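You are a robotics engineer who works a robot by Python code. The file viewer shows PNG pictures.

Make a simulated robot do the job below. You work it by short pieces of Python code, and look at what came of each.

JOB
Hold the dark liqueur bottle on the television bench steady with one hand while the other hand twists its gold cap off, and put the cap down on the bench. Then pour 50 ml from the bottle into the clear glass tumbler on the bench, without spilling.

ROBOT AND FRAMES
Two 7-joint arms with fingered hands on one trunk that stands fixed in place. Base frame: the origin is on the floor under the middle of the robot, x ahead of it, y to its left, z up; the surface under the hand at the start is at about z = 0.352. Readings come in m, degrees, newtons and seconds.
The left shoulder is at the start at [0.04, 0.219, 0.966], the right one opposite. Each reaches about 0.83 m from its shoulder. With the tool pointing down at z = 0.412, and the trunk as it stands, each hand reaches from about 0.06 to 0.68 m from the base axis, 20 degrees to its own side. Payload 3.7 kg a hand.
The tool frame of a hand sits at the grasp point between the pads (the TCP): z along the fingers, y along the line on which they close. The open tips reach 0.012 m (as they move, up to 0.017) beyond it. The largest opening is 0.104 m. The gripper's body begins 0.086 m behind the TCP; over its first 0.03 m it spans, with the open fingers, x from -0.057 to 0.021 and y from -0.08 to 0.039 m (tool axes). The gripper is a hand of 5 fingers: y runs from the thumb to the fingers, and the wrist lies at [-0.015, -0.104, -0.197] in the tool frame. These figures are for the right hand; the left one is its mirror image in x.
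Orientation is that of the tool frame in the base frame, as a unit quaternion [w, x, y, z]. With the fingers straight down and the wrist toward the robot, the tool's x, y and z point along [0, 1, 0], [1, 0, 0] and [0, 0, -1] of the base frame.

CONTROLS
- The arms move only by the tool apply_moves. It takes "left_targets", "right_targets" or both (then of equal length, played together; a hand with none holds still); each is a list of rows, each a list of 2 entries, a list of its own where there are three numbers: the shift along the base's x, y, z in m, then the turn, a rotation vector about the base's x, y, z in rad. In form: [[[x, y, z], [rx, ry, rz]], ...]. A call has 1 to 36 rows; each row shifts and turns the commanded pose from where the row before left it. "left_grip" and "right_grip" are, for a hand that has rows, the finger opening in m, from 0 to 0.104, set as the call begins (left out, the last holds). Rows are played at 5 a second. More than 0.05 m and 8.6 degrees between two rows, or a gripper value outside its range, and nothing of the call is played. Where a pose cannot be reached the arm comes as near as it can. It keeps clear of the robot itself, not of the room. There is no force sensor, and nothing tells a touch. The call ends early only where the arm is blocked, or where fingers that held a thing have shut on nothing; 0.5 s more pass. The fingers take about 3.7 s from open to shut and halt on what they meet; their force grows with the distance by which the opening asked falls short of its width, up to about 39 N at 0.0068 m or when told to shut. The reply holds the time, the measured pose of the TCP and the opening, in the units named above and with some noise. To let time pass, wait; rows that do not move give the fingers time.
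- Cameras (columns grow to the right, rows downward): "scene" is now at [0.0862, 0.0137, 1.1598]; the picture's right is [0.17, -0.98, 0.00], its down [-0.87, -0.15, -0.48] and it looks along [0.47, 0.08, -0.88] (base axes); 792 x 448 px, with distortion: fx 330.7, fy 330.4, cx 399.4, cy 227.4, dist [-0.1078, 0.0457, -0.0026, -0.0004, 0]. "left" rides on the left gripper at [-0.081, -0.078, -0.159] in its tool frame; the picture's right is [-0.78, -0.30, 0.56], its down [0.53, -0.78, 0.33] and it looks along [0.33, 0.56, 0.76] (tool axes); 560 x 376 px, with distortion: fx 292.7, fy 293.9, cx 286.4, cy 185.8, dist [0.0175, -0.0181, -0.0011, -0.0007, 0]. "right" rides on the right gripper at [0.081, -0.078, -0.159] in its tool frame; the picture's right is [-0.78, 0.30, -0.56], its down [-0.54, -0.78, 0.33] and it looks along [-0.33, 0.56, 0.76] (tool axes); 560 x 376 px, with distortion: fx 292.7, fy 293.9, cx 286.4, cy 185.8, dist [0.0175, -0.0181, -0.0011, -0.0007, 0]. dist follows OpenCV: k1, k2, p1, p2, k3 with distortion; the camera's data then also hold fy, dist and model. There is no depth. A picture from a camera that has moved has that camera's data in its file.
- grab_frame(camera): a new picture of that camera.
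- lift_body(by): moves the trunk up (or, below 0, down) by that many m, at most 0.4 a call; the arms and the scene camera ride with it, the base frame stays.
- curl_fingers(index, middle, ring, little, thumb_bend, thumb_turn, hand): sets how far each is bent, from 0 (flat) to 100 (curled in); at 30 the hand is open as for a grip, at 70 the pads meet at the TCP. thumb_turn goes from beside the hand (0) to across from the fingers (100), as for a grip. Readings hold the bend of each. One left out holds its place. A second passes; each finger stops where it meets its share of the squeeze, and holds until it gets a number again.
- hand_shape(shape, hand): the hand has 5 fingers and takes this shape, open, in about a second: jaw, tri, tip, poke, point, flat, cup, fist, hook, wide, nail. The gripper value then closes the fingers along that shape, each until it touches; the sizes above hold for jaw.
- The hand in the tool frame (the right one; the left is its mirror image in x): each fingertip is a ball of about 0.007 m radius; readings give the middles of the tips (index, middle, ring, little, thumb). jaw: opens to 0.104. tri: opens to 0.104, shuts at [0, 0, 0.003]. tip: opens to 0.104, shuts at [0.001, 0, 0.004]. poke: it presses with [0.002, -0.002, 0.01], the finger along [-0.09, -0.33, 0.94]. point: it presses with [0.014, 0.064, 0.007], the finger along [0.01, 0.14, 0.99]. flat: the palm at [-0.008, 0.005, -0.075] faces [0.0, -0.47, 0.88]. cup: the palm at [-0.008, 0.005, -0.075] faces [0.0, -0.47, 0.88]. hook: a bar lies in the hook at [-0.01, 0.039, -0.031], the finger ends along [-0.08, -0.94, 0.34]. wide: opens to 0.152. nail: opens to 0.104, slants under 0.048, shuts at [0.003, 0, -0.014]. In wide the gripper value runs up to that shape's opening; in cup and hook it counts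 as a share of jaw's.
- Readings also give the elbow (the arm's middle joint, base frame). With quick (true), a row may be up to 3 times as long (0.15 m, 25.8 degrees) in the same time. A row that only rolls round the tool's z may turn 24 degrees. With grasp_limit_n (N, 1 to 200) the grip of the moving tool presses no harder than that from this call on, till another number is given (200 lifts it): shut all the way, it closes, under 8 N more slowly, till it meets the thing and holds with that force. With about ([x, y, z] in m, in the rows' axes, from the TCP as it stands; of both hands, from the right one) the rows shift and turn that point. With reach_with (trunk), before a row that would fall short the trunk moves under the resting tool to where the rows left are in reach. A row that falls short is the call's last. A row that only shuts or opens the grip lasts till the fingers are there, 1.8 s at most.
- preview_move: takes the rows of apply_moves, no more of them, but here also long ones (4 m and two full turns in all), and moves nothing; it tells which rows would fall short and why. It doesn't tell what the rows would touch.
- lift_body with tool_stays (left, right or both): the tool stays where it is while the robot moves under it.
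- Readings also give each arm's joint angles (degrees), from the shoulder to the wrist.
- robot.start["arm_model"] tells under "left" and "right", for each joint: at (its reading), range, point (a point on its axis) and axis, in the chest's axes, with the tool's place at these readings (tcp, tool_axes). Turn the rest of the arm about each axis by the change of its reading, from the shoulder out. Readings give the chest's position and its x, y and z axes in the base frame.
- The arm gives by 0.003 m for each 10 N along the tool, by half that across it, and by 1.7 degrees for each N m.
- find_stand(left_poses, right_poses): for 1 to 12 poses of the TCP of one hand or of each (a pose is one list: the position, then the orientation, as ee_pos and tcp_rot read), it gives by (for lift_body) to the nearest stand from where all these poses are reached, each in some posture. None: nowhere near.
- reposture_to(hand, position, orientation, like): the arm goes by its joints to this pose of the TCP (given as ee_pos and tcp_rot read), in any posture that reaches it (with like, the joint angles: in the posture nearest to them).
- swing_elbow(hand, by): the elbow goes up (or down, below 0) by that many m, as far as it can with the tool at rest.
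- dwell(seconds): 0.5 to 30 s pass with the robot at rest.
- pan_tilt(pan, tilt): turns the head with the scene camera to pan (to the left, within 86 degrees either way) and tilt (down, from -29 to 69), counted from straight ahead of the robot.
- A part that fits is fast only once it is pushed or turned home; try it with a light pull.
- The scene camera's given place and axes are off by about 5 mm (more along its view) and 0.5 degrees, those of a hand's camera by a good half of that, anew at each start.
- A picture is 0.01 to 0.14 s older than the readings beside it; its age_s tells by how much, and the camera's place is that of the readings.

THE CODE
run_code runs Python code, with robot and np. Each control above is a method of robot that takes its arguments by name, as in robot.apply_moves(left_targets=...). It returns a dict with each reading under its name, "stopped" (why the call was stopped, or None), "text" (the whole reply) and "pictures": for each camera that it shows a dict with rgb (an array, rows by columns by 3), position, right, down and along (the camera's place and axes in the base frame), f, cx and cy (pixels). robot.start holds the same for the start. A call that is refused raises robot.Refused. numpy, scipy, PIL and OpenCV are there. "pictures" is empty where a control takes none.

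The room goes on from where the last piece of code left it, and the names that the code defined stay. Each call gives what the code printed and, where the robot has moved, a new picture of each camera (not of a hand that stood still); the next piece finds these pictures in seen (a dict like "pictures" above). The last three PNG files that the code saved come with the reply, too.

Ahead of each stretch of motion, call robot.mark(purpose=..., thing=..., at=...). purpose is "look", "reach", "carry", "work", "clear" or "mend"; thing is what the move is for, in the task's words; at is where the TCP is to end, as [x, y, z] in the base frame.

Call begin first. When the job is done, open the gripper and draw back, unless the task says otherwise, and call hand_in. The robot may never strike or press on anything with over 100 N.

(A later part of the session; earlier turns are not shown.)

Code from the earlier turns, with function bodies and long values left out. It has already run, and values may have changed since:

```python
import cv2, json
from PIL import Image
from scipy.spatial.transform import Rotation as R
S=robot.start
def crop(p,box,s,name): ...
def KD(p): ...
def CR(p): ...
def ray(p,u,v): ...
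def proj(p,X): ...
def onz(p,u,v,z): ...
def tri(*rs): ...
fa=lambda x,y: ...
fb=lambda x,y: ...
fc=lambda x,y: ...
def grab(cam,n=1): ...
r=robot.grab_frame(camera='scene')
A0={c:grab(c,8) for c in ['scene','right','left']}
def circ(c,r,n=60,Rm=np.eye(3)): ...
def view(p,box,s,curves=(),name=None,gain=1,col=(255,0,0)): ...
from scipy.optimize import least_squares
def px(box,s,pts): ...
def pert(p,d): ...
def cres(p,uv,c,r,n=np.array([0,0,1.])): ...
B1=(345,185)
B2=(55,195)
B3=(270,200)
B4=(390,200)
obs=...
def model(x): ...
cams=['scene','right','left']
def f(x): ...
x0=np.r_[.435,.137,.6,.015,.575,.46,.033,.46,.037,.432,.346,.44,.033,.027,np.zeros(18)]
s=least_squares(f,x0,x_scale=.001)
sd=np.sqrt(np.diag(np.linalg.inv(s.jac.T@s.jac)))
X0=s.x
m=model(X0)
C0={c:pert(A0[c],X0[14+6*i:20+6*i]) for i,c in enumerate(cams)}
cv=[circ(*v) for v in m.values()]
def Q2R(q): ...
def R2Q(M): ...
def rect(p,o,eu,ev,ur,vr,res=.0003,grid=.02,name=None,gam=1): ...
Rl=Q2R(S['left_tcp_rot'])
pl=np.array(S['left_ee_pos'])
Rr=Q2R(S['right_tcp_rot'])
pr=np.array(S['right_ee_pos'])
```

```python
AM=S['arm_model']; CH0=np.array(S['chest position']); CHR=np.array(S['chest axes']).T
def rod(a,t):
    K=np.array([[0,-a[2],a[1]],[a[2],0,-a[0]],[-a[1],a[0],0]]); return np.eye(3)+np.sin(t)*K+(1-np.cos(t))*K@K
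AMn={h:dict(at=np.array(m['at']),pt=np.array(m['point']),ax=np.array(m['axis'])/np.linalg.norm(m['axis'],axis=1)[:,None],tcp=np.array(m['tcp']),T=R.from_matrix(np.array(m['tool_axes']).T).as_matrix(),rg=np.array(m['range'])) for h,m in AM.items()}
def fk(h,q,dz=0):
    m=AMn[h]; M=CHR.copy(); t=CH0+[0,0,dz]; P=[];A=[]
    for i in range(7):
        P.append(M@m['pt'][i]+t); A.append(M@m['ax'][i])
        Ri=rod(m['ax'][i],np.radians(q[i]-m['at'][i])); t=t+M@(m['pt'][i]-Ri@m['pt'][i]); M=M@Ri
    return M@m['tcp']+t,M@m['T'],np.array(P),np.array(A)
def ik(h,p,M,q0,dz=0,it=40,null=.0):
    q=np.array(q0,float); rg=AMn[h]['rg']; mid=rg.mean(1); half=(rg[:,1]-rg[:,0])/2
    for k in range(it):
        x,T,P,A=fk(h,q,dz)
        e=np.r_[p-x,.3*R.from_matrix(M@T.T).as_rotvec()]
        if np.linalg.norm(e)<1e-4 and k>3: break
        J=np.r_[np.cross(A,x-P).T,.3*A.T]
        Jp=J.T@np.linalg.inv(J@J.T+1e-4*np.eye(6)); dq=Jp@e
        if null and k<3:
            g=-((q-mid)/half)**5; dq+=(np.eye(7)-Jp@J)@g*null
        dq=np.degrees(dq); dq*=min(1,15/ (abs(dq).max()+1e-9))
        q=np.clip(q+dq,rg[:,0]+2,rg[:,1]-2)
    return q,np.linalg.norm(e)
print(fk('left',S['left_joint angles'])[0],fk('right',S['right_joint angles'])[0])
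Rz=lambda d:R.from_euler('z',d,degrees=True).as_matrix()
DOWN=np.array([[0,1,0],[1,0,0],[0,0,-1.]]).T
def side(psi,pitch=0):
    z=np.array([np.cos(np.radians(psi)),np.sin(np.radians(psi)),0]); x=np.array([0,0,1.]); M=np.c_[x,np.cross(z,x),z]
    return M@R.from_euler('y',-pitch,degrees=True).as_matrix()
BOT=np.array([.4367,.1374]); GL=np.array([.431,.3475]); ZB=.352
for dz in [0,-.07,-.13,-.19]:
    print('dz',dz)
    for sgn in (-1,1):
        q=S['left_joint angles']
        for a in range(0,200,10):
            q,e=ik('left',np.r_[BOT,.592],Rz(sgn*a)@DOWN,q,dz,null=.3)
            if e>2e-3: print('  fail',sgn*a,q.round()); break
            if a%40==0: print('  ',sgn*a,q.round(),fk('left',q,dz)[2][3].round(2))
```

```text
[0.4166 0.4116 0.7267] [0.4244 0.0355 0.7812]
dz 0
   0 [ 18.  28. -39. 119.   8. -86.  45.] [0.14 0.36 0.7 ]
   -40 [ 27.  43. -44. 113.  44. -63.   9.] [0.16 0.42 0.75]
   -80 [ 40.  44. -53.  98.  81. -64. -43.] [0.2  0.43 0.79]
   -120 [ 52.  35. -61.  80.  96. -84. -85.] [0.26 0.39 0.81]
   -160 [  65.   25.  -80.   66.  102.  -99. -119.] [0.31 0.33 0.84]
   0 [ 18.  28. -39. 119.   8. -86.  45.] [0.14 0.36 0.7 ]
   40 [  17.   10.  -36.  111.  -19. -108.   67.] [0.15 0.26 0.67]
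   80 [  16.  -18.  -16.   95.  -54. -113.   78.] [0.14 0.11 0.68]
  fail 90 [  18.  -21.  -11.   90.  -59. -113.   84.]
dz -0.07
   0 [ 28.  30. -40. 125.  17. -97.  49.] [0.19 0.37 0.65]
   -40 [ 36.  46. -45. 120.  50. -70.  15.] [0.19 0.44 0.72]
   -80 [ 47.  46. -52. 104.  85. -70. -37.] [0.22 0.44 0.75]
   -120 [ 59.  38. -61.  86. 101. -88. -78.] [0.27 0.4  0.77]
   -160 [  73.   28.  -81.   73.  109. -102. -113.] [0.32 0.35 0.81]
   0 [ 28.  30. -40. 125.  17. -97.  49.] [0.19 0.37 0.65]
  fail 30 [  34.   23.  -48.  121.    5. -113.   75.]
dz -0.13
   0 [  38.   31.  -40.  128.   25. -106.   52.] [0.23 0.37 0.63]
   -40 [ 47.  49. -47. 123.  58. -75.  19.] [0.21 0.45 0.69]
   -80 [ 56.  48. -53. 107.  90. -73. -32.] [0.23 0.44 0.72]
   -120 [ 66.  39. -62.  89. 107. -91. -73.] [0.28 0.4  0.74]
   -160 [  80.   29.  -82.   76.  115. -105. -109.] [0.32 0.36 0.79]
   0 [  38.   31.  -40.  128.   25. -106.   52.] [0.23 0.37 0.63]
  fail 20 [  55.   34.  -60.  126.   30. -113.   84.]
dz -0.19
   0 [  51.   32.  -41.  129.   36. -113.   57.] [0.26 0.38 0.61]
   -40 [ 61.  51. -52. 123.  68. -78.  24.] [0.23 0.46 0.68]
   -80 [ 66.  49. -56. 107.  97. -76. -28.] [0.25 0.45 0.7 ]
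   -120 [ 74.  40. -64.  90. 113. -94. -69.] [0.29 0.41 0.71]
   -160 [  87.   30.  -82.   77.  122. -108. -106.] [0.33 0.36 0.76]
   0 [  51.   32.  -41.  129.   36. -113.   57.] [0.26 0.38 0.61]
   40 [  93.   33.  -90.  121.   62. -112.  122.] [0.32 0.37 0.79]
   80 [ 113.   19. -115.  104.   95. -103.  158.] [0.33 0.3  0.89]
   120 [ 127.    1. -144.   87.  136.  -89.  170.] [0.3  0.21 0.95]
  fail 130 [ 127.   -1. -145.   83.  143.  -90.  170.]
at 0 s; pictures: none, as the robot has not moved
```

```python
from scipy.spatial.transform import Slerp
for uv in [(481,189),(503,125),(540,28),(550,0)]:
    o,d=ray(C0['scene'],*uv); print('tv edge on x=.63',o+d*(.63-o[0])/d[0])
for uv in [(270,222),(425,152),(559,90)]:
    o,d=ray(C0['right'],*uv); print('tv edge R on x=.63',o+d*(.63-o[0])/d[0])
print(tri(ray(C0['scene'],481,189),ray(C0['right'],270,222)),tri(ray(C0['scene'],311,168),ray(C0['left'],368,164),ray(C0['right'],32,75)))
def interp(p0,M0,p1,M1,n):
    sl=Slerp([0,1],R.from_matrix([M0,M1])); return [(p0+(p1-p0)*t,sl(t).as_matrix()) for t in np.linspace(0,1,n+1)[1:]]
def track(h,path,q,dz):
    Q=[];E=[]
    for p,M in path:
        q,e=ik(h,p,M,q,dz,null=.3);Q.append(q);E.append(e)
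    return np.array(Q),np.array(E)
GH=.098; DEP=.012
def pourpose(lip,th,chi,phi,H=.247,rl=.012):
    # bottle frame in tool: axis = tool x; down side d (tool)
    d=np.array([0,-np.sin(np.radians(phi)),np.cos(np.radians(phi))]); a=np.array([1.,0,0])
    h=np.array([np.cos(np.radians(chi)),np.sin(np.radians(chi)),0]); up=np.array([0,0,1.]); t=np.radians(th)
    aw=np.cos(t)*up+np.sin(t)*h; dw=np.cos(t)*h-np.sin(t)*up
    M=np.c_[aw,dw,np.cross(aw,dw)]@np.c_[a,d,np.cross(a,d)].T
    lt=np.array([H-GH,0,-DEP])+rl*d
    return np.array(lip)-M@lt,M
for dz in [-.1,-.15,-.19]:
  for psi in [60,75,90]:
    M=side(psi); pg=np.r_[BOT,ZB+GH]+DEP*M[:,2]
    path=interp(pr+[0,0,dz],Rr,pg-.1*M[:,2],M,15)+interp(pg-.1*M[:,2],M,pg,M,3)
    Q,E=track('right',path,S['right_joint angles'],dz)
    print(dz,psi,'grasp',Q[-1].round(),E.max().round(4),'elbow',fk('right',Q[-1],dz)[2][3].round(2))
    if psi==75:
      for phi in [30,50]:
        for chi in [100,120,140]:
            lip=np.r_[GL,.455]
            p0,M0=pourpose(lip+[0,-.1,.15],20,chi,phi)
            path=interp(pg,M,p0,M0,5)+[pourpose(lip+np.array([0,-.1,.15])*max(0,(80-t)/60),t,chi,phi) for t in range(25,100,10)]
            Q2,E2=track('right',path,Q[-1],dz); P=fk('right',Q2[-1],dz)[2]
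            print('      phi',phi,'chi',chi,Q2[-1].round(),E2.max().round(4),'elbow',P[3].round(2),'wrist',P[5].round(2))
```

```text
tv edge on x=.63 [ 0.63   -0.1178  0.4234]
tv edge on x=.63 [ 0.63   -0.114   0.6588]
tv edge on x=.63 [ 0.63   -0.1172  0.87  ]
tv edge on x=.63 [ 0.63   -0.1168  0.9122]
tv edge R on x=.63 [ 0.63   -0.1119  0.4137]
tv edge R on x=.63 [ 0.63   -0.1122  0.7774]
tv edge R on x=.63 [ 0.63   -0.1112  0.9072]
(array([ 0.6372, -0.1179,  0.4076]), [np.float64(0.004304869746976033), np.float64(0.004304869746975844)]) (array([0.632 , 0.3718, 0.4004]), [np.float64(0.002263574545970408), np.float64(0.003938564947355555), np.float64(0.0019666976501230755)])
-0.1 60 grasp [  60.  -21. -145.   68. -162.   92.   68.] 0.2298 elbow [ 0.28 -0.1   0.7 ]
-0.1 75 grasp [  18.    6.  -68.   65. -115.  -30. -130.] 0.0994 elbow [ 0.14 -0.24  0.56]
      phi 30 chi 100 [ -18.  -21.   -9.   94. -162.   22. -170.] 0.3465 elbow [-0.03 -0.1   0.58] wrist [ 0.25 -0.06  0.51]
      phi 30 chi 120 [  11.  -21.  -27.   73. -162.   31. -170.] 0.24 elbow [ 0.12 -0.1   0.58] wrist [0.37 0.05 0.58]
      phi 30 chi 140 [  41.  -17.  -58.   45. -162.   16. -170.] 0.0322 elbow [ 0.25 -0.11  0.65] wrist [0.43 0.11 0.59]
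      phi 50 chi 100 [ -13.  -21.  -11.   72. -162.  -26. -170.] 0.3508 elbow [-0.01 -0.1   0.57] wrist [ 0.23 -0.02  0.43]
      phi 50 chi 120 [   7.  -21.  -21.   59. -162.  -12. -170.] 0.2736 elbow [ 0.1  -0.1   0.58] wrist [0.34 0.04 0.48]
      phi 50 chi 140 [  37.  -18.  -56.   34. -162.  -17. -170.] 0.0667 elbow [ 0.23 -0.11  0.64] wrist [0.42 0.08 0.52]
-0.1 90 grasp [  36.   11.  -93.   61. -114.  -35. -109.] 0.0077 elbow [ 0.22 -0.26  0.61]
-0.15 60 grasp [  71.  -21. -145.   81. -162.   96.   68.] 0.1875 elbow [ 0.31 -0.1   0.71]
-0.15 75 grasp [   8.    4.  -51.   79. -122.  -14. -139.] 0.0837 elbow [ 0.1  -0.23  0.5 ]
      phi 30 chi 100 [ -12.  -21.  -36.  106. -162.   52. -164.] 0.3806 elbow [-0.01 -0.1   0.53] wrist [0.24 0.04 0.59]
      phi 30 chi 120 [  53.   -6.  -87.   79. -162.   57. -109.] 0.1843 elbow [ 0.29 -0.17  0.63] wrist [0.34 0.12 0.61]
      phi 30 chi 140 [  45.  -13.  -61.   56. -162.   25. -164.] 0.0299 elbow [ 0.26 -0.13  0.6 ] wrist [0.43 0.11 0.59]
      phi 50 chi 100 [ -21.  -21.  -13.   86. -162.  -12. -170.] 0.3625 elbow [-0.05 -0.1   0.53] wrist [ 0.21 -0.03  0.42]
      phi 50 chi 120 [   4.  -21.  -22.   73. -162.    1. -170.] 0.2779 elbow [ 0.08 -0.1   0.52] wrist [0.34 0.03 0.48]
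      phi 50 chi 140 [  35.  -14.  -53.   51. -162.   -3. -170.] 0.0679 elbow [ 0.23 -0.13  0.57] wrist [0.42 0.08 0.52]
-0.15 90 grasp [  32.   16.  -82.   75. -111.  -24. -119.] 0.0026 elbow [ 0.21 -0.29  0.55]
-0.19 60 grasp [  80.  -21. -145.   89. -162.   98.   68.] 0.1587 elbow [ 0.32 -0.1   0.71]
-0.19 75 grasp [   1.   -2.  -39.   88. -132.   -1. -139.] 0.0698 elbow [ 0.06 -0.2   0.46]
      phi 30 chi 100 [  80.  -20. -117.   81. -162.   87.  -70.] 0.3086 elbow [ 0.33 -0.1   0.71] wrist [0.28 0.17 0.59]
      phi 30 chi 120 [  94.  -20. -132.   79. -162.   55.  -60.] 0.1915 elbow [ 0.33 -0.1   0.78] wrist [0.35 0.12 0.59]
      phi 30 chi 140 [  56.   -9.  -76.   62. -162.   29. -144.] 0.025 elbow [ 0.3  -0.15  0.6 ] wrist [0.43 0.11 0.59]
      phi 50 chi 100 [ -30.  -21.  -18.   98. -162.    1. -170.] 0.3824 elbow [-0.09 -0.1   0.51] wrist [ 0.18 -0.02  0.42]
      phi 50 chi 120 [   3.  -21.  -24.   82. -162.   12. -170.] 0.2714 elbow [ 0.07 -0.1   0.48] wrist [0.34 0.03 0.48]
      phi 50 chi 140 [  35.  -12.  -52.   60. -162.    5. -170.] 0.0684 elbow [ 0.23 -0.14  0.53] wrist [0.42 0.08 0.52]
-0.19 90 grasp [  25.   16.  -68.   84. -112.  -11. -127.] 0.001 elbow [ 0.18 -0.29  0.5 ]
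at 0 s; pictures: none, as the robot has not moved
```

```python
def sideL(psi):
    z=np.array([np.cos(np.radians(psi)),np.sin(np.radians(psi)),0]); x=np.array([0,0,-1.]); return np.c_[x,np.cross(z,x),z]
def pourL(lip,th,chi,phi,H=.247,rl=.012):
    d=np.array([0,-np.sin(np.radians(phi)),np.cos(np.radians(phi))]); a=np.array([-1.,0,0])
    h=np.array([np.cos(np.radians(chi)),np.sin(np.radians(chi)),0]); up=np.array([0,0,1.]); t=np.radians(th)
    aw=np.cos(t)*up+np.sin(t)*h; dw=np.cos(t)*h-np.sin(t)*up
    M=np.c_[aw,dw,np.cross(aw,dw)]@np.c_[a,d,np.cross(a,d)].T
    lt=np.array([-(H-GH),0,-DEP])+rl*d
    return np.array(lip)-M@lt,M
for dz in [0,-.05,-.1,-.15]:
    print('dz',dz)
    q0,_=ik('right',np.r_[BOT,.592],DOWN,S['right_joint angles'],dz,null=.3)
    for sgn in (-1,1):
        q=q0
        for a in range(0,260,10):
            q,e=ik('right',np.r_[BOT,.592],Rz(sgn*a)@DOWN,q,dz,null=.3)
            if e>2e-3: print('  fail',sgn*a,q.round()); break
            if a%40==0: print('  ',sgn*a,q.round(),fk('right',q,dz)[2][3].round(2))
    for psi in [-30,-45,-60]:
      M=sideL(psi); pg=np.r_[BOT,ZB+GH]+DEP*M[:,2]
      path=interp(pl+[0,0,dz],Rl,pg-.08*M[:,2],M,15)+interp(pg-.08*M[:,2],M,pg,M,3)
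      Q,E=track('left',path,S['left_joint angles'],dz)
      print(' L',psi,'grasp',Q[-1].round(),E.max().round(4),'elbow',fk('left',Q[-1],dz)[2][[3,5]].round(2).tolist())
      if psi==-45:
       for phi in [30,50]:
        for chi in [-40,-65,-90]:
            lip=np.r_[GL,.455]
            p0,M0=pourL(lip+[0,0,.25],20,chi,phi)
            path=interp(pg,M,p0,M0,8)+[pourL(lip+np.array([0,0,.25])*max(0,(80-t)/60),t,chi,phi) for t in range(25,100,10)]
            Q2,E2=track('left',path,Q[-1],dz); P=fk('left',Q2[-1],dz)[2]
            print('      phi',phi,'chi',chi,Q2[-1].round(),E2.max().round(4),'elbow',P[3].round(2),'wrist',P[5].round(2))
```

```text
dz 0
   0 [  80.  -10. -113.   83. -136.   76.  -71.] [ 0.34 -0.15  0.9 ]
  fail -40 [  74.  -21. -108.   62. -126.   96.  -50.]
   0 [  80.  -10. -113.   83. -136.   76.  -71.] [ 0.34 -0.15  0.9 ]
   40 [  81.    1. -113.   89. -138.   49. -107.] [ 0.35 -0.21  0.91]
  fail 80 [  82.    4. -113.   78.  -90.   29. -170.]
 L -30 grasp [ -0.   8. -38.  52.  59.  56.  55.] 0.0 elbow [[0.05, 0.25, 0.65], [0.22, 0.14, 0.44]]
 L -45 grasp [ -1. -17.  33.  53. 123. -52. -65.] 0.0 elbow [[0.05, 0.14, 0.66], [0.23, 0.19, 0.43]]
      phi 30 chi -40 [-27.  10.   7. 102. 121.  45. -99.] 0.0 elbow [-0.08  0.28  0.68] wrist [0.2  0.31 0.59]
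      phi 30 chi -65 [-13.  -2.  40.  93.  47. -19. -49.] 0.0 elbow [-0.02  0.22  0.65] wrist [0.2  0.41 0.59]
      phi 30 chi -90 [ -3.  14.  40.  73.  79. -40. -84.] 0.0 elbow [0.04 0.31 0.66] wrist [0.25 0.5  0.59]
      phi 50 chi -40 [  -3.  -21.   59.   88.  152.  -26. -170.] 0.1057 elbow [0.03 0.12 0.66] wrist [0.18 0.34 0.54]
      phi 50 chi -65 [   3.  -13.   69.   78.  102.  -44. -125.] 0.0 elbow [0.07 0.17 0.65] wrist [0.17 0.4  0.52]
      phi 50 chi -90 [   8.    8.   62.   55.   96.  -62. -121.] 0.0 elbow [0.09 0.28 0.66] wrist [0.22 0.51 0.52]
 L -60 grasp [  2.  -9.  30.  49. 113. -59. -54.] 0.0 elbow [[0.07, 0.18, 0.65], [0.25, 0.25, 0.43]]
dz -0.05
   0 [  86.   -9. -110.   88. -131.   79.  -72.] [ 0.35 -0.15  0.89]
  fail -40 [  84.  -21. -109.   68. -117.   98.  -48.]
   0 [  86.   -9. -110.   88. -131.   79.  -72.] [ 0.35 -0.15  0.89]
   40 [  87.    3. -111.   94. -132.   51. -108.] [ 0.36 -0.22  0.89]
  fail 80 [  86.    6. -108.   83.  -90.   34. -170.]
 L -30 grasp [ -8.  10. -33.  71.  62.  47.  44.] 0.0 elbow [[0.02, 0.26, 0.6], [0.22, 0.14, 0.43]]
 L -45 grasp [-10. -17.  21.  72. 125. -40. -57.] 0.0 elbow [[0.01, 0.13, 0.61], [0.23, 0.19, 0.43]]
      phi 30 chi -40 [-30.  26.  -2. 113. 132.  62. -96.] 0.0 elbow [-0.08  0.36  0.66] wrist [0.2  0.31 0.59]
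      phi 30 chi -65 [-17.   1.  37. 103.  30. -25. -27.] 0.0 elbow [-0.03  0.23  0.61] wrist [0.2  0.41 0.59]
      phi 30 chi -90 [ -8.  18.  35.  85.  73. -39. -67.] 0.0 elbow [0.01 0.33 0.62] wrist [0.25 0.5  0.59]
      phi 50 chi -40 [  -8.  -21.   52.  102.  154.  -16. -170.] 0.1168 elbow [0.01 0.12 0.61] wrist [0.18 0.35 0.54]
      phi 50 chi -65 [  -6.  -12.   57.   91.  102.  -33. -113.] 0.0 elbow [0.02 0.17 0.6 ] wrist [0.17 0.4  0.52]
      phi 50 chi -90 [   3.    7.   56.   71.   96.  -56. -108.] 0.0 elbow [0.07 0.27 0.6 ] wrist [0.22 0.51 0.52]
 L -60 grasp [ -7.  -9.  20.  69. 114. -49. -42.] 0.0 elbow [[0.02, 0.18, 0.6], [0.25, 0.25, 0.43]]
dz -0.1
   0 [  93.   -8. -107.   91. -125.   81.  -73.] [ 0.35 -0.16  0.87]
   -40 [  93.  -21. -108.   71. -108.   98.  -47.] [ 0.33 -0.09  0.87]
  fail -50 [  88.  -21. -104.   64. -111.  105.  -43.]
   0 [  93.   -8. -107.   91. -125.   81.  -73.] [ 0.35 -0.16  0.87]
   40 [  94.    4. -108.   97. -125.   54. -110.] [ 0.36 -0.22  0.88]
  fail 80 [  88.    8. -101.   86.  -90.   41. -170.]
 L -30 grasp [-14.   9. -26.  86.  64.  38.  34.] 0.0 elbow [[-0.02, 0.26, 0.55], [0.22, 0.14, 0.43]]
 L -45 grasp [-16. -15.  14.  87. 123. -30. -49.] 0.0 elbow [[-0.03, 0.14, 0.56], [0.23, 0.19, 0.43]]
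      phi 30 chi -40 [-31.  38.  -5. 123. 140.  74. -95.] 0.0 elbow [-0.07  0.41  0.64] wrist [0.2  0.31 0.59]
      phi 30 chi -65 [-32.  75. -19. 113. 143.  55. -64.] 0.0 elbow [0.01 0.52 0.78] wrist [0.2  0.41 0.59]
      phi 30 chi -90 [-12.  23.  34.  94.  67. -39. -52.] 0.0 elbow [-0.    0.35  0.58] wrist [0.25 0.5  0.59]
      phi 50 chi -40 [ -12.  -21.   47.  113.  151.   -6. -168.] 0.1189 elbow [-0.01  0.12  0.57] wrist [0.18 0.34 0.54]
      phi 50 chi -65 [-28.  12.  25. 103.  52.   7. -35.] 0.0 elbow [-0.09  0.29  0.58] wrist [0.17 0.4  0.52]
      phi 50 chi -90 [ -2.   8.  51.  83.  95. -51. -96.] 0.0 elbow [0.04 0.28 0.55] wrist [0.22 0.51 0.52]
 L -60 grasp [-12.  -7.  13.  84. 111. -41. -31.] 0.0 elbow [[-0.01, 0.19, 0.55], [0.25, 0.25, 0.43]]
dz -0.15
   0 [  99.   -7. -103.   93. -119.   83.  -75.] [ 0.35 -0.16  0.86]
   -40 [ 102.  -21. -107.   73. -100.   98.  -48.] [ 0.32 -0.09  0.87]
  fail -50 [  97.  -21. -104.   66. -102.  105.  -44.]
   0 [  99.   -7. -103.   93. -119.   83.  -75.] [ 0.35 -0.16  0.86]
   40 [  99.    5. -104.   98. -118.   56. -113.] [ 0.36 -0.23  0.86]
  fail 80 [  89.    9.  -94.   88.  -90.   49. -170.]
 L -30 grasp [-19.   2. -17.  98.  64.  26.  25.] 0.0 elbow [[-0.05, 0.22, 0.51], [0.22, 0.14, 0.43]]
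 L -45 grasp [-20. -12.   7.  99. 116. -20. -37.] 0.0 elbow [[-0.05, 0.16, 0.52], [0.23, 0.19, 0.43]]
      phi 30 chi -40 [-32.  47.  -5. 132. 148.  83. -95.] 0.0 elbow [-0.06  0.45  0.62] wrist [0.2  0.31 0.59]
      phi 30 chi -65 [-55.  75.  10. 121. 151.  53. -72.] 0.0 elbow [-0.01  0.53  0.75] wrist [0.2  0.41 0.59]
      phi 30 chi -90 [-15.  28.  34. 102.  63. -40. -38.] 0.0 elbow [-0.01  0.38  0.55] wrist [0.25 0.5  0.59]
      phi 50 chi -40 [-35.  16.   5. 122. 108.  55. -94.] 0.0 elbow [-0.12  0.31  0.55] wrist [0.17 0.29 0.52]
      phi 50 chi -65 [-38.  31.  16. 113. 108.  25. -76.] 0.0 elbow [-0.11  0.39  0.59] wrist [0.17 0.4  0.52]
      phi 50 chi -90 [ -7.  12.  47.  93.  93. -46. -83.] 0.0 elbow [0.02 0.3  0.51] wrist [0.22 0.51 0.52]
 L -60 grasp [-16.  -3.   8.  97. 105. -33. -18.] 0.0 elbow [[-0.03, 0.2, 0.5], [0.25, 0.25, 0.43]]
at 0 s; pictures: none, as the robot has not moved
```

```python
def rows_of(p0,M0,path):
    out=[]
    for p,M in path:
        out.append([[float(v) for v in p-p0],[float(v) for v in R.from_matrix(M@M0.T).as_rotvec()]]); p0,M0=p,M
    return out
pc=np.r_[BOT,.592]
for a0,a1 in [(0,-70),(0,200)]:
    path=interp(pr,Rr,pc,Rz(a0)@DOWN,5)+[(pc,Rz(a)@DOWN) for a in np.arange(a0,a1+np.sign(a1),10*np.sign(a1))[1:]]
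    r=robot.preview_move(right_targets=rows_of(pr,Rr,path)); print(r['text']); print(r.keys())
M=sideL(-48); pg=np.r_[BOT,ZB+GH]+DEP*M[:,2]
path=interp(pl,Rl,pg-.08*M[:,2],M,15)+interp(pg-.08*M[:,2],M,pg,M,3)
print(robot.preview_move(left_targets=rows_of(pl,Rl,path))['text'])
```

```text
right hand would fall short: row 10, 11, 12 (row 10: the arm would meet the robot's body; short by 0.0 m and 5.0 degrees; no clear posture reaches the last pose from here; it does with the tool turned by [14.0, 5.0, 0.0] degrees about the base axes; with reach_with the robot looks for a place from which the rows are in reach)
right fingertips at the last pose, as now bent (base frame): [[0.46, 0.085, 0.587], [0.445, 0.078, 0.586], [0.429, 0.072, 0.59], [0.414, 0.069, 0.609], [0.415, 0.193, 0.588]]
dict_keys(['stopped', 'text', 'right hand would fall short', 'right fingertips at the last pose, as now bent (base frame)', 'pictures'])
right hand would fall short: row 16, 17, 18, 19, 20, 21, 22, 23, 24, 25 (row 16: joint 3, 5 at its end (1 is at the shoulder); short by 0.003 m and 11.0 degrees; no clear posture reaches the last pose from here; it does with the tool turned by [10.0, -28.0, 0.0] degrees about the base axes; with reach_with the robot looks for a place from which the rows are in reach)
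right fingertips at the last pose, as now bent (base frame): [[0.382, 0.112, 0.587], [0.376, 0.127, 0.586], [0.37, 0.143, 0.59], [0.367, 0.158, 0.609], [0.49, 0.158, 0.588]]
dict_keys(['stopped', 'text', 'right hand would fall short', 'right fingertips at the last pose, as now bent (base frame)', 'pictures'])
every row is in reach
left fingertips at the last pose, as now bent (base frame): [[0.489, 0.165, 0.456], [0.49, 0.165, 0.439], [0.488, 0.169, 0.422], [0.473, 0.181, 0.407], [0.401, 0.088, 0.45]]
at 0 s; pictures: scene
```

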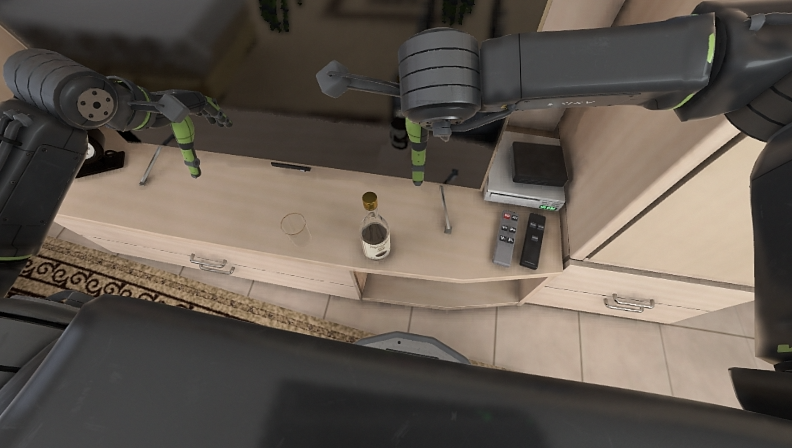

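```python
def hand_sph(h,gap=.104):
    g=gap/2+.007; L=[]
    for x,dzz in [(.006,0),(-.011,0),(-.028,-.003),(-.046,-.015)]:
        L+=[(x,g,.004+dzz,.008),(x,g*.8+.008,-.018+dzz,.011),(x*1.1,g*.5+.022,-.04,.012),(x*1.1,.028,-.075,.014),(x,0,-.097,.017)]
    L+=[(0,-g,.003,.009),(0,-g*.8-.004,-.02,.012),(0,-g*.5-.01,-.048,.014),(0,-.028,-.072,.02),(-.015,-.035,-.115,.033),(-.015,-.07,-.15,.037),(-.015,-.104,-.197,.055),(.081,-.078,-.159,.022),(.045,-.075,-.155,.012)]
    L=np.array(L)
    if h=='left': L[:,0]*=-1
    return L
def wsph(h,p,M,gap=.104):
    L=hand_sph(h,gap); return np.c_[L[:,:3]@M.T+p,L[:,3]]
def dcyl(W,c,r,z0,z1):
    dr=np.linalg.norm(W[:,:2]-c,axis=1)-r; dzz=np.maximum(z0-W[:,2],W[:,2]-z1)
    return (np.hypot(np.maximum(dr,0),np.maximum(dzz,0))+np.minimum(np.maximum(dr,dzz),0)-W[:,3]).min()
def dss(A,B): return (np.linalg.norm(A[:,None,:3]-B[None,:,:3],axis=2)-A[:,None,3]-B[None,:,3]).min()
def dbot(W): return min(dcyl(W,BOT,.036,ZB,.53),dcyl(W,BOT,.015,.5,.602))
def bez(P,t):
    P=[np.array(p,float) for p in P]
    while len(P)>1: P=[a+(b-a)*t for a,b in zip(P[:-1],P[1:])]
    return P[0]
def ease(t,a=.25):
    t=np.clip(t,0,1); v=1/(1-a)
    return v*t*t/(2*a) if t<a else (1-v*(1-t)**2/(2*a) if t>1-a else v*(t-a/2))
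def curve(P,M0,M1,n,r0=0,r1=1,t0=0,t1=1):
    sl=Slerp([0,1],R.from_matrix([M0,M1])); ts=np.linspace(0,1,n+1)[1:]
    return [(bez(P,ease((t-t0)/(t1-t0))),sl(np.clip(ease((t-r0)/(r1-r0)),0,1)).as_matrix()) for t in ts]
PSI=-48; ML=sideL(PSI); pg=np.r_[BOT,ZB+GH]+DEP*ML[:,2]; pre=pg-.07*ML[:,2]+[0,0,.005]
CUR={'left':(pl,Rl),'right':(pr,Rr)}
n=20
pathL=curve([pl,pl+[-.02,-.06,-.12],pre-.07*ML[:,2]+[0,0,.04],pre],Rl,ML,n,r1=.95)
pcap=np.r_[BOT,.64]
pathR=curve([pr,pcap+[0,0,.09],pcap],Rr,Rz(-30)@DOWN,n,r0=.3,t0=.3)
for (a,A),(b,B) in zip(pathL,pathR):
    WL=wsph('left',a,A);WR=wsph('right',b,B)
    print(a.round(3),'glass %.3f bot %.3f xmax %.3f zmin %.3f | R bot %.3f  LR %.3f'%(dcyl(WL,GL,.031,ZB,.437),dbot(WL),(WL[:,0]+WL[:,3]).max(),(WL[:,2]-WL[:,3]).min(),dbot(WR),dss(WL,WR)))
rl=rows_of(pl,Rl,pathL); rr=rows_of(pr,Rr,pathR)
print(np.linalg.norm(rl,axis=2).max(0),np.linalg.norm(rr,axis=2).max(0))
print(robot.preview_move(left_targets=rl,right_targets=rr)['text'])
print(track('left',pathL,S['left_joint angles'],0)[0].round())
```

```text
[0.416 0.412 0.728] glass 0.283 bot 0.277 xmax 0.483 zmin 0.716 | R bot 0.195  LR 0.179
[0.415 0.409 0.721] glass 0.276 bot 0.271 xmax 0.482 zmin 0.708 | R bot 0.195  LR 0.181
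[0.413 0.402 0.709] glass 0.265 bot 0.262 xmax 0.480 zmin 0.695 | R bot 0.195  LR 0.185
[0.41  0.392 0.693] glass 0.247 bot 0.249 xmax 0.477 zmin 0.677 | R bot 0.195  LR 0.191
[0.405 0.379 0.671] glass 0.224 bot 0.232 xmax 0.472 zmin 0.654 | R bot 0.195  LR 0.200
[0.4   0.363 0.648] glass 0.200 bot 0.213 xmax 0.467 zmin 0.630 | R bot 0.195  LR 0.211
[0.395 0.347 0.626] glass 0.175 bot 0.192 xmax 0.462 zmin 0.606 | R bot 0.192  LR 0.220
[0.39  0.329 0.604] glass 0.150 bot 0.168 xmax 0.456 zmin 0.584 | R bot 0.186  LR 0.225
[0.386 0.312 0.583] glass 0.125 bot 0.146 xmax 0.451 zmin 0.562 | R bot 0.175  LR 0.227
[0.382 0.294 0.563] glass 0.100 bot 0.127 xmax 0.446 zmin 0.537 | R bot 0.161  LR 0.228
[0.379 0.276 0.544] glass 0.077 bot 0.111 xmax 0.443 zmin 0.514 | R bot 0.146  LR 0.216
[0.378 0.259 0.526] glass 0.054 bot 0.097 xmax 0.440 zmin 0.491 | R bot 0.131  LR 0.207
[0.378 0.242 0.51 ] glass 0.037 bot 0.084 xmax 0.438 zmin 0.470 | R bot 0.116  LR 0.200
[0.379 0.227 0.494] glass 0.026 bot 0.072 xmax 0.438 zmin 0.450 | R bot 0.102  LR 0.196
[0.382 0.212 0.481] glass 0.031 bot 0.061 xmax 0.439 zmin 0.430 | R bot 0.088  LR 0.192
[0.386 0.199 0.47 ] glass 0.043 bot 0.052 xmax 0.442 zmin 0.414 | R bot 0.075  LR 0.187
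[0.39  0.191 0.463] glass 0.052 bot 0.045 xmax 0.446 zmin 0.400 | R bot 0.062  LR 0.180
[0.394 0.185 0.458] glass 0.058 bot 0.040 xmax 0.449 zmin 0.390 | R bot 0.054  LR 0.172
[0.397 0.182 0.456] glass 0.061 bot 0.037 xmax 0.451 zmin 0.386 | R bot 0.049  LR 0.167
[0.398 0.181 0.455] glass 0.062 bot 0.036 xmax 0.452 zmin 0.385 | R bot 0.047  LR 0.165
[0.0285 0.1191] [0.0192 0.0496]
every row is in reach
left fingertips at the last pose, as now bent (base frame): [[0.442, 0.216, 0.461], [0.444, 0.216, 0.444], [0.442, 0.22, 0.427], [0.427, 0.232, 0.412], [0.355, 0.139, 0.455]]
right fingertips at the last pose, as now bent (base frame): [[0.488, 0.113, 0.635], [0.481, 0.098, 0.634], [0.472, 0.083, 0.638], [0.463, 0.071, 0.657], [0.384, 0.166, 0.636]]
[[ -5.  62.  18. 119.  58. -77.  19.]
 [ -8.  62.  19. 119.  59. -74.  20.]
 [-11.  59.  20. 119.  58. -71.  21.]
 [-15.  55.  22. 120.  58. -67.  21.]
 [-18.  49.  23. 120.  57. -63.  21.]
 [-21.  43.  23. 119.  57. -58.  20.]
 [-23.  36.  23. 118.  58. -53.  17.]
 [-25.  30.  22. 116.  61. -47.  14.]
 [-26.  25.  20. 113.  65. -41.   9.]
 [-27.  21.  19. 110.  73. -36.   2.]
 [-27.  16.  17. 105.  83. -32.  -9.]
 [-26.  11.  17.  99.  95. -32. -21.]
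 [-24.   4.  19.  93. 104. -35. -32.]
 [-21.  -2.  21.  86. 111. -40. -40.]
 [-18.  -6.  24.  79. 116. -45. -46.]
 [-15.  -9.  27.  72. 120. -49. -50.]
 [-12. -10.  29.  67. 122. -52. -53.]
 [-10. -11.  31.  63. 123. -54. -55.]
 [ -9. -12.  32.  61. 122. -55. -55.]
 [ -9. -12.  32.  61. 122. -56. -55.]]
at 0 s; pictures: scene
```

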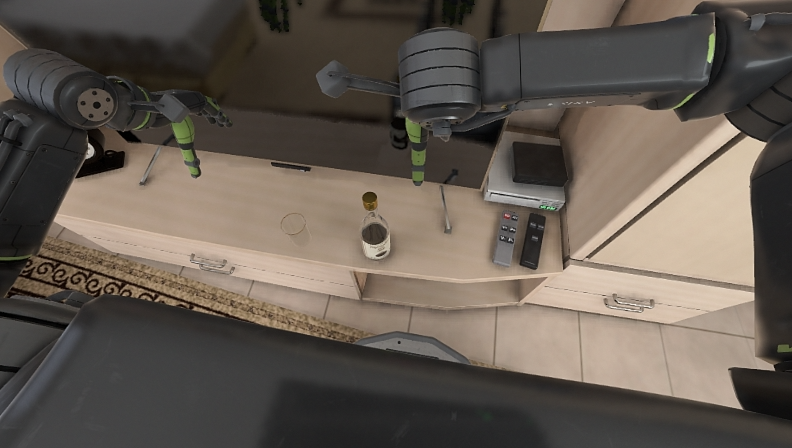

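```python
pathL=curve([pl,pl+[-.035,-.08,-.1],pre-.065*ML[:,2]+[0,-.01,.045],pre],Rl,ML,n,r1=.95)
print(min(dcyl(wsph('left',a,A),GL,.031,ZB,.437) for a,A in pathL))
for phi,chi in [(35,-75),(45,-85),(50,-98),(25,-73)]:
    lip=np.r_[GL,.452]
    path=pathL[1::2]+[(pg,ML),(pg+[0,0,.11],ML)]+[pourL(lip+np.array([0,0,.25])*max(0,(80-t)/60),t,chi,phi) for t in range(20,101,10)]
    print(phi,chi,robot.preview_move(left_targets=rows_of(pl,Rl,path))['text'].split('\n')[0])
    print(track('left',path,S['left_joint angles'],0)[0][-9::2].round())
for yaw in (60,90,110):
    path=pathR[7::4]+[(pc,Rz(a)@DOWN) for a in range(-30,91,20)]+[(pc+[0,0,.04],Rz(90)@DOWN),(np.array([.435,0,.6]),Rz(80)@DOWN),(np.array([.435,0,.48]),Rz(80)@DOWN),(np.array([.435,0,.37]),Rz(yaw)@DOWN)]
    print(yaw,robot.preview_move(right_targets=rows_of(pr,Rr,path))['text'].split('\n')[0])
```

```text
0.03425192269125167
35 -75 every row is in reach
[[-15.  10.  33.  86. 113. -36. -30.]
 [-11.  10.  40.  76. 105. -41. -49.]
 [ -7.   9.  45.  70.  99. -40. -69.]
 [ -4.   6.  48.  67.  96. -37. -91.]
 [-11.   3.  40.  87.  77. -23. -83.]]
45 -85 every row is in reach
[[ -12.    9.   35.   81.  115.  -40.  -37.]
 [  -3.    9.   45.   66.  109.  -50.  -61.]
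 [   3.   11.   52.   54.  105.  -55.  -86.]
 [   7.   11.   59.   46.  101.  -57. -112.]
 [   2.    2.   57.   71.   93.  -50. -115.]]
50 -98 left hand would fall short: row 18, 19 (row 18: the arm is stretched; short by 0.008 m and 3.0 degrees; another posture of the arm reaches the last pose; with reach_with the robot looks for a place from which the rows are in reach)
[[  -7.   14.   34.   72.  117.  -50.  -39.]
 [   5.   16.   44.   50.  111.  -62.  -67.]
 [  15.   24.   51.   24.  106.  -70. -100.]
 [  22.   30.   54.    4.  105.  -72. -132.]
 [ -64.  145.   83.    4.  138. -113. -170.]]
25 -73 every row is in reach
[[-16.  17.  30.  84. 112. -40. -25.]
 [-13.  17.  34.  77. 101. -41. -38.]
 [-12.  16.  35.  75.  91. -36. -50.]
 [-11.  14.  33.  74.  80. -25. -60.]
 [-13.   6.  35.  93.  37. -26. -40.]]
60 every row is in reach
90 every row is in reach
110 right hand would fall short: row 15 (row 15: joint 3, 5 at its end (1 is at the shoulder); short by 0.055 m and 16.0 degrees; another posture of the arm reaches the last pose; with reach_with the robot looks for a place from which the rows are in reach)
at 0 s; pictures: scene
```

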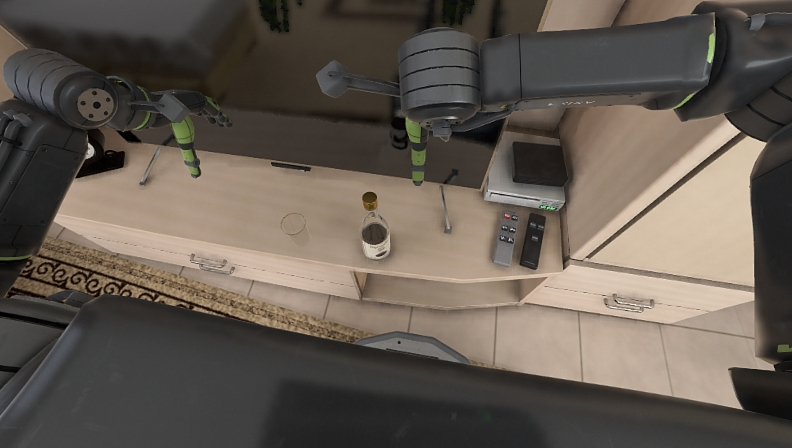

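```python
LAST=None
def show(r,hands=('left','right')):
    print('t',r.get('t'),'stopped',r['stopped'],'chest',r.get('chest position'))
    for h in hands:
        p=np.array(r[h+'_ee_pos']);M=Q2R(r[h+'_tcp_rot'])
        print(h,p,'err mm',((p-CUR[h][0])*1000).round(1),'deg',np.degrees(R.from_matrix(M@CUR[h][1].T).as_rotvec()).round(2),'gap',r[h+'_finger_gap'],'q',r[h+'_joint angles'])
def move(L=None,Rt=None,quiet=False,**kw):
    global LAST
    if L: kw['left_targets']=rows_of(*CUR['left'],L)
    if Rt: kw['right_targets']=rows_of(*CUR['right'],Rt)
    r=robot.apply_moves(**kw); LAST=r
    if L: CUR['left']=L[-1]
    if Rt: CUR['right']=Rt[-1]
    if not quiet: show(r)
    if r['stopped'] or 'short' in r['text']: print(r['text'])
    return r
robot.mark(purpose='reach',thing='liqueur bottle',at=[float(v) for v in pg])
r=move(pathL,pathR,left_grip=.104,right_grip=.06)
print(r['text'])
```

```text
t 5.2 stopped None chest [-0.0004, 0.0004, 0.9702]
left [0.3985 0.1804 0.455 ] err mm [ 0.6 -0.1  0. ] deg [-0.04  0.11 -0.16] gap 0.1036 q [-11.5, -4.1, 16.3, 58.9, 141.9, -49.7, -64.0]
right [0.4344 0.1362 0.6375] err mm [-2.3 -1.2 -2.5] deg [-0.18 -0.37  0.41] gap 0.0597 q [72.6, -15.5, -98.0, 74.3, -137.4, 102.2, -59.6]
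t: 5.2
left_ee_pos: [0.3985, 0.1804, 0.455]
left_tcp_rot: [0.645, 0.288, 0.646, -0.289]
left_finger_gap: 0.1036
left_shape: jaw
left_bend: [30.0, 30.0, 30.0, 30.0, 30.0, 97.0]
left_fingertips: [[-0.0062, 0.0578, 0.0032], [0.0108, 0.059, 0.004], [0.0279, 0.0601, 0.0], [0.0421, 0.0568, -0.019], [0.0, -0.0591, 0.0013]]
left_joint angles: [-11.5, -4.1, 16.3, 58.9, 141.9, -49.7, -64.0]
left_elbow: [-0.0053, 0.2011, 0.6518]
right_ee_pos: [0.4344, 0.1362, 0.6375]
right_tcp_rot: [0.003, 0.864, 0.503, 0.002]
right_finger_gap: 0.0597
right_shape: jaw
right_bend: [47.0, 47.0, 47.0, 48.0, 48.0, 100.0]
right_fingertips: [[0.0062, 0.0363, 0.0042], [-0.0116, 0.0367, 0.0025], [-0.0272, 0.0381, 0.0007], [-0.0413, 0.0366, -0.0112], [0.0003, -0.0375, 0.0029]]
right_joint angles: [72.6, -15.5, -98.0, 74.3, -137.4, 102.2, -59.6]
right_elbow: [0.3269, -0.1157, 0.8749]
left joints allow a turn about the tool's z of: [30.0, -180.0]
right joints allow a turn about the tool's z of: [20.0, -100.0]
trunk travel left (down, up): [-0.203, 0.268]
chest position: [-0.0004, 0.0004, 0.9702]
chest axes: [[1.0, 0.0, -0.0002], [0.0, 1.0, -0.0013], [0.0002, 0.0013, 1.0]]
head pan, tilt: [10.0, 61.6]
at 5 s; pictures: scene, right, left
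```

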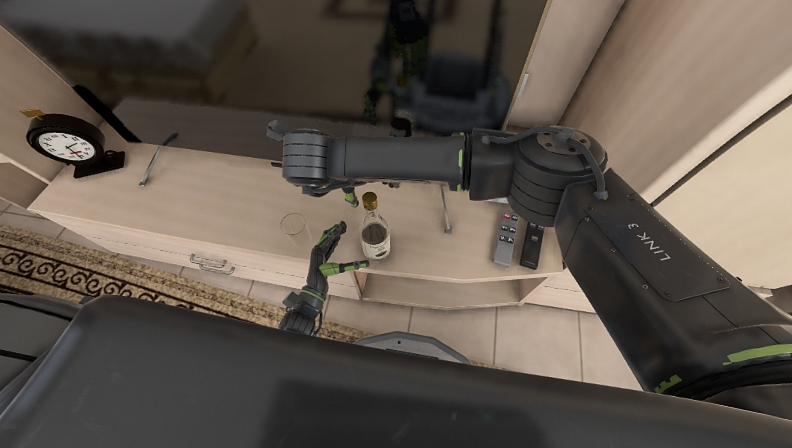

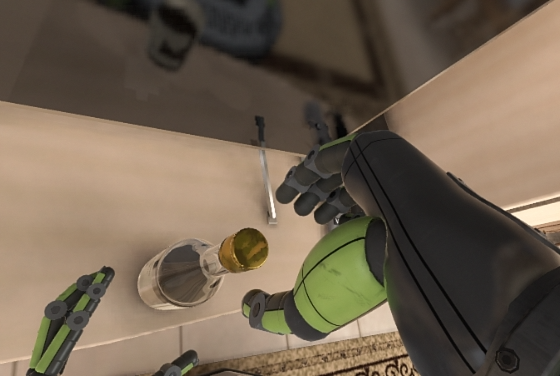

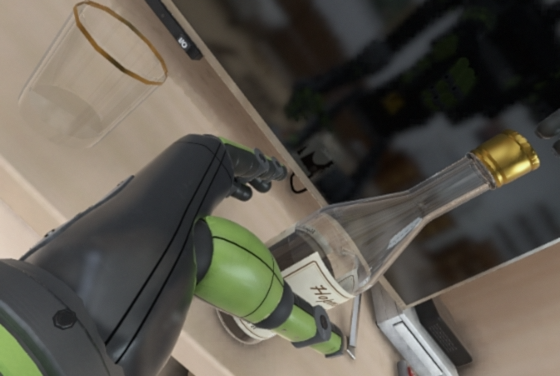

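```python
A1={c:grab(c,8) for c in cams}; R1=LAST
def siderect(p,c,ur,zr,res,name=None,grid=.01,gam=1):
    d=np.r_[c-p['position'][:2],0]; d/=np.linalg.norm(d); eu=np.array([d[1],-d[0],0])
    return rect(p,np.r_[c,ZB],eu,np.array([0,0,-1.]),ur,(-zr[1],-zr[0]),res=res,grid=grid,name=name,gam=gam)
siderect(A1['left'],BOT,(-.07,.07),(-.03,.29),.0003,'a.png')
view(A1['left'],(5,0,180,160),6,name='b.png',gain=2.5)
view(A1['right'],(125,215,285,320),7,name='c.png');
```

```text
at 5 s; pictures: a.png, b.png, c.png
```

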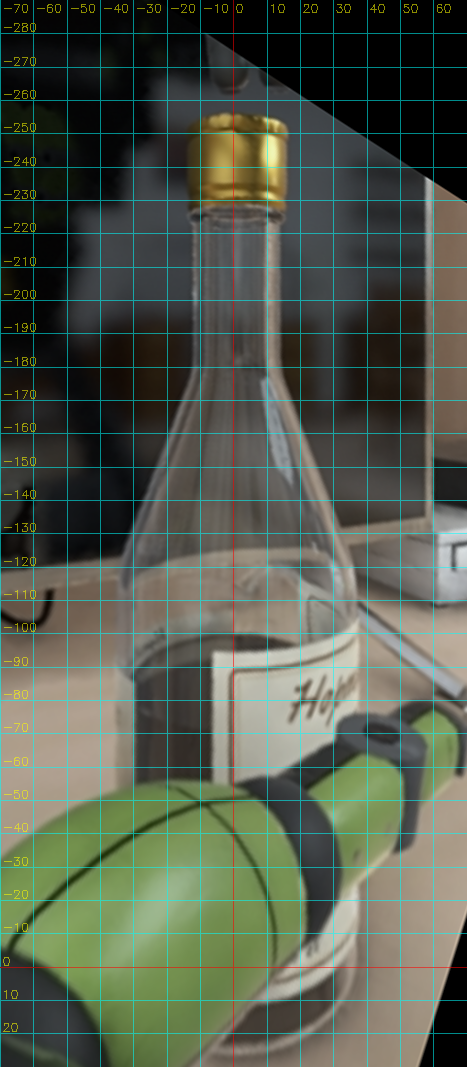

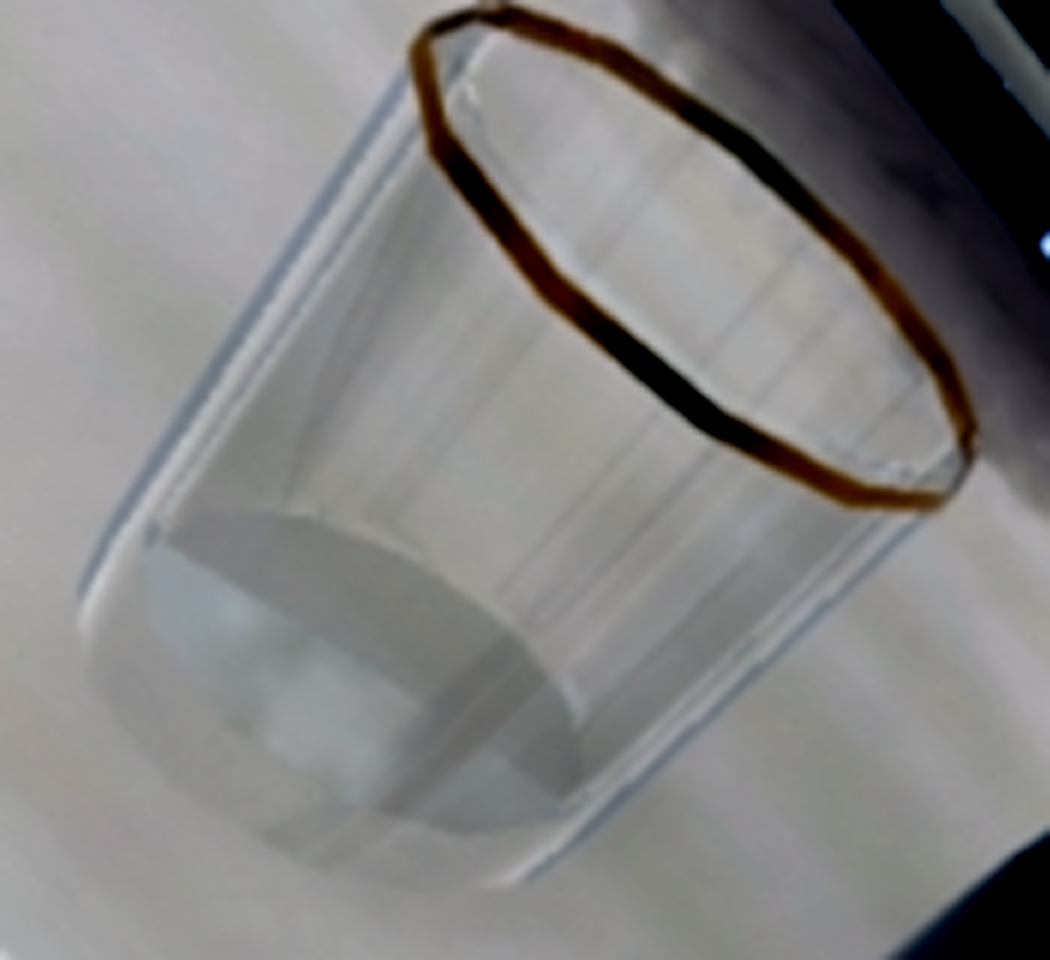

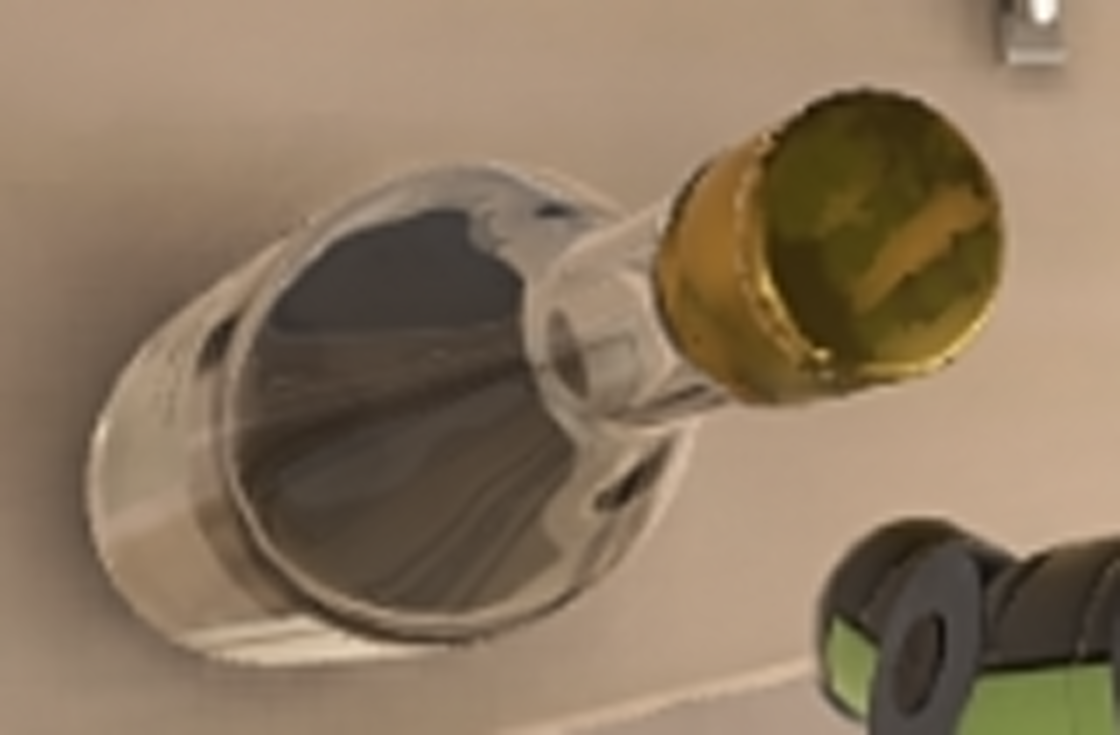

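```python
view(A1['left'],(460,120,550,200),11,name='a.png')
view(A1['left'],(205,200,385,355),6,name='b.png')
OB=[(A0,)+o for o in obs if o[1]!='liq']
OB+=[(A1,'right','cap',px((125,215),7,[(868,88),(940,112),(987,170),(1004,240),(992,312),(950,365),(800,115)])),
(A1,'right','capb',px((125,215),7,[(657,260),(668,215),(668,325),(705,375),(745,400)])),
(A1,'right','base',px((125,215),7,[(86,480),(95,555),(130,615),(180,652)])),
(A1,'left','rim',px((5,0),6,[(460,20),(550,30),(680,100),(800,200),(900,315),(950,400),(895,498),(780,458),(630,352),(495,215),(430,100)])),
(A1,'left','gf',px((5,0),6,[(220,510),(320,520),(420,558),(510,625),(565,700),(582,770),(540,820),(460,833),(370,807),(270,752),(190,680),(150,600)])),
(A0,'left','gf',px(B4,8,[(318,450),(335,385),(385,343),(450,333),(520,352)])),
(A1,'left','gb',px((5,0),6,[(85,660),(125,740),(200,805),(300,860),(400,888),(480,888)])),
]
names='bx,by,zc,rc,zcb,zf,rf,zlab,rb,gx,gy,gz,gr,grb,z0'.split(',')
def model(x):
    bx,by,zc,rc,zcb,zf,rf,zlab,rb,gx,gy,gz,gr,grb,z0=x[:15]
    return dict(cap=([bx,by,zc],rc),capb=([bx,by,zcb],rc),gf=([gx,gy,zf],rf),labt=([bx,by,zlab],rb),base=([bx,by,z0+.004],rb),rim=([gx,gy,gz],gr),gb=([gx,gy,z0+.001],grb))
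def f(x):
    m=model(x); out=[]
    for A,c,k,uv in OB:
        i=cams.index(c); out+=list(np.array(cres(pert(A[c],x[15+6*i:21+6*i]),uv,*m[k]))/(.5 if A is A0 else 1.))
    for i,c in enumerate(cams):
        s=1 if i==0 else .55
        out+=list(x[15+6*i:21+6*i]/(s*np.array([.005]*3+[.003,.003,.005])))
    return out+[(x[14]-.352)/.002]
def fit():
    global X1,CP
    x0=np.r_[.4367,.137,.602,.015,.575,.36,.025,.456,.036,.431,.347,.436,.031,.027,.352,np.zeros(18)]
    s=least_squares(f,x0,x_scale=.001,loss='soft_l1'); sd=np.sqrt(np.diag(np.linalg.inv(s.jac.T@s.jac)))
    print([(n,float(round(a,4)),float(round(b,4))) for n,a,b in zip(names,s.x,sd)]); print(s.x[15:].reshape(3,6),s.cost,len(s.fun))
    X1=s.x; CP={c:X1[15+6*i:21+6*i] for i,c in enumerate(cams)}
fit()
cv=[circ(*v) for v in model(X1).values()]
view(pert(A1['left'],CP['left']),(0,0,560,376),3,cv,name='c.png');
```

```text
[('bx', 0.4377, 0.0013), ('by', 0.1381, 0.0009), ('zc', 0.6015, 0.002), ('rc', 0.0151, 0.0002), ('zcb', 0.577, 0.002), ('zf', 0.3636, 0.0017), ('rf', 0.0245, 0.0003), ('zlab', 0.4557, 0.0025), ('rb', 0.0355, 0.0007), ('gx', 0.4319, 0.0018), ('gy', 0.3477, 0.0012), ('gz', 0.4367, 0.0013), ('gr', 0.0309, 0.0002), ('grb', 0.0266, 0.0007), ('z0', 0.3521, 0.0016)]
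[[-0.0029 -0.0001 -0.0004 -0.0016  0.0007  0.0005]
 [ 0.0028  0.0036  0.0009  0.0012 -0.0007  0.0035]
 [-0.0004  0.0003 -0.001  -0.0003  0.0003 -0.0018]] 17.94339101908696 143
at 5 s; pictures: a.png, b.png, c.png
```

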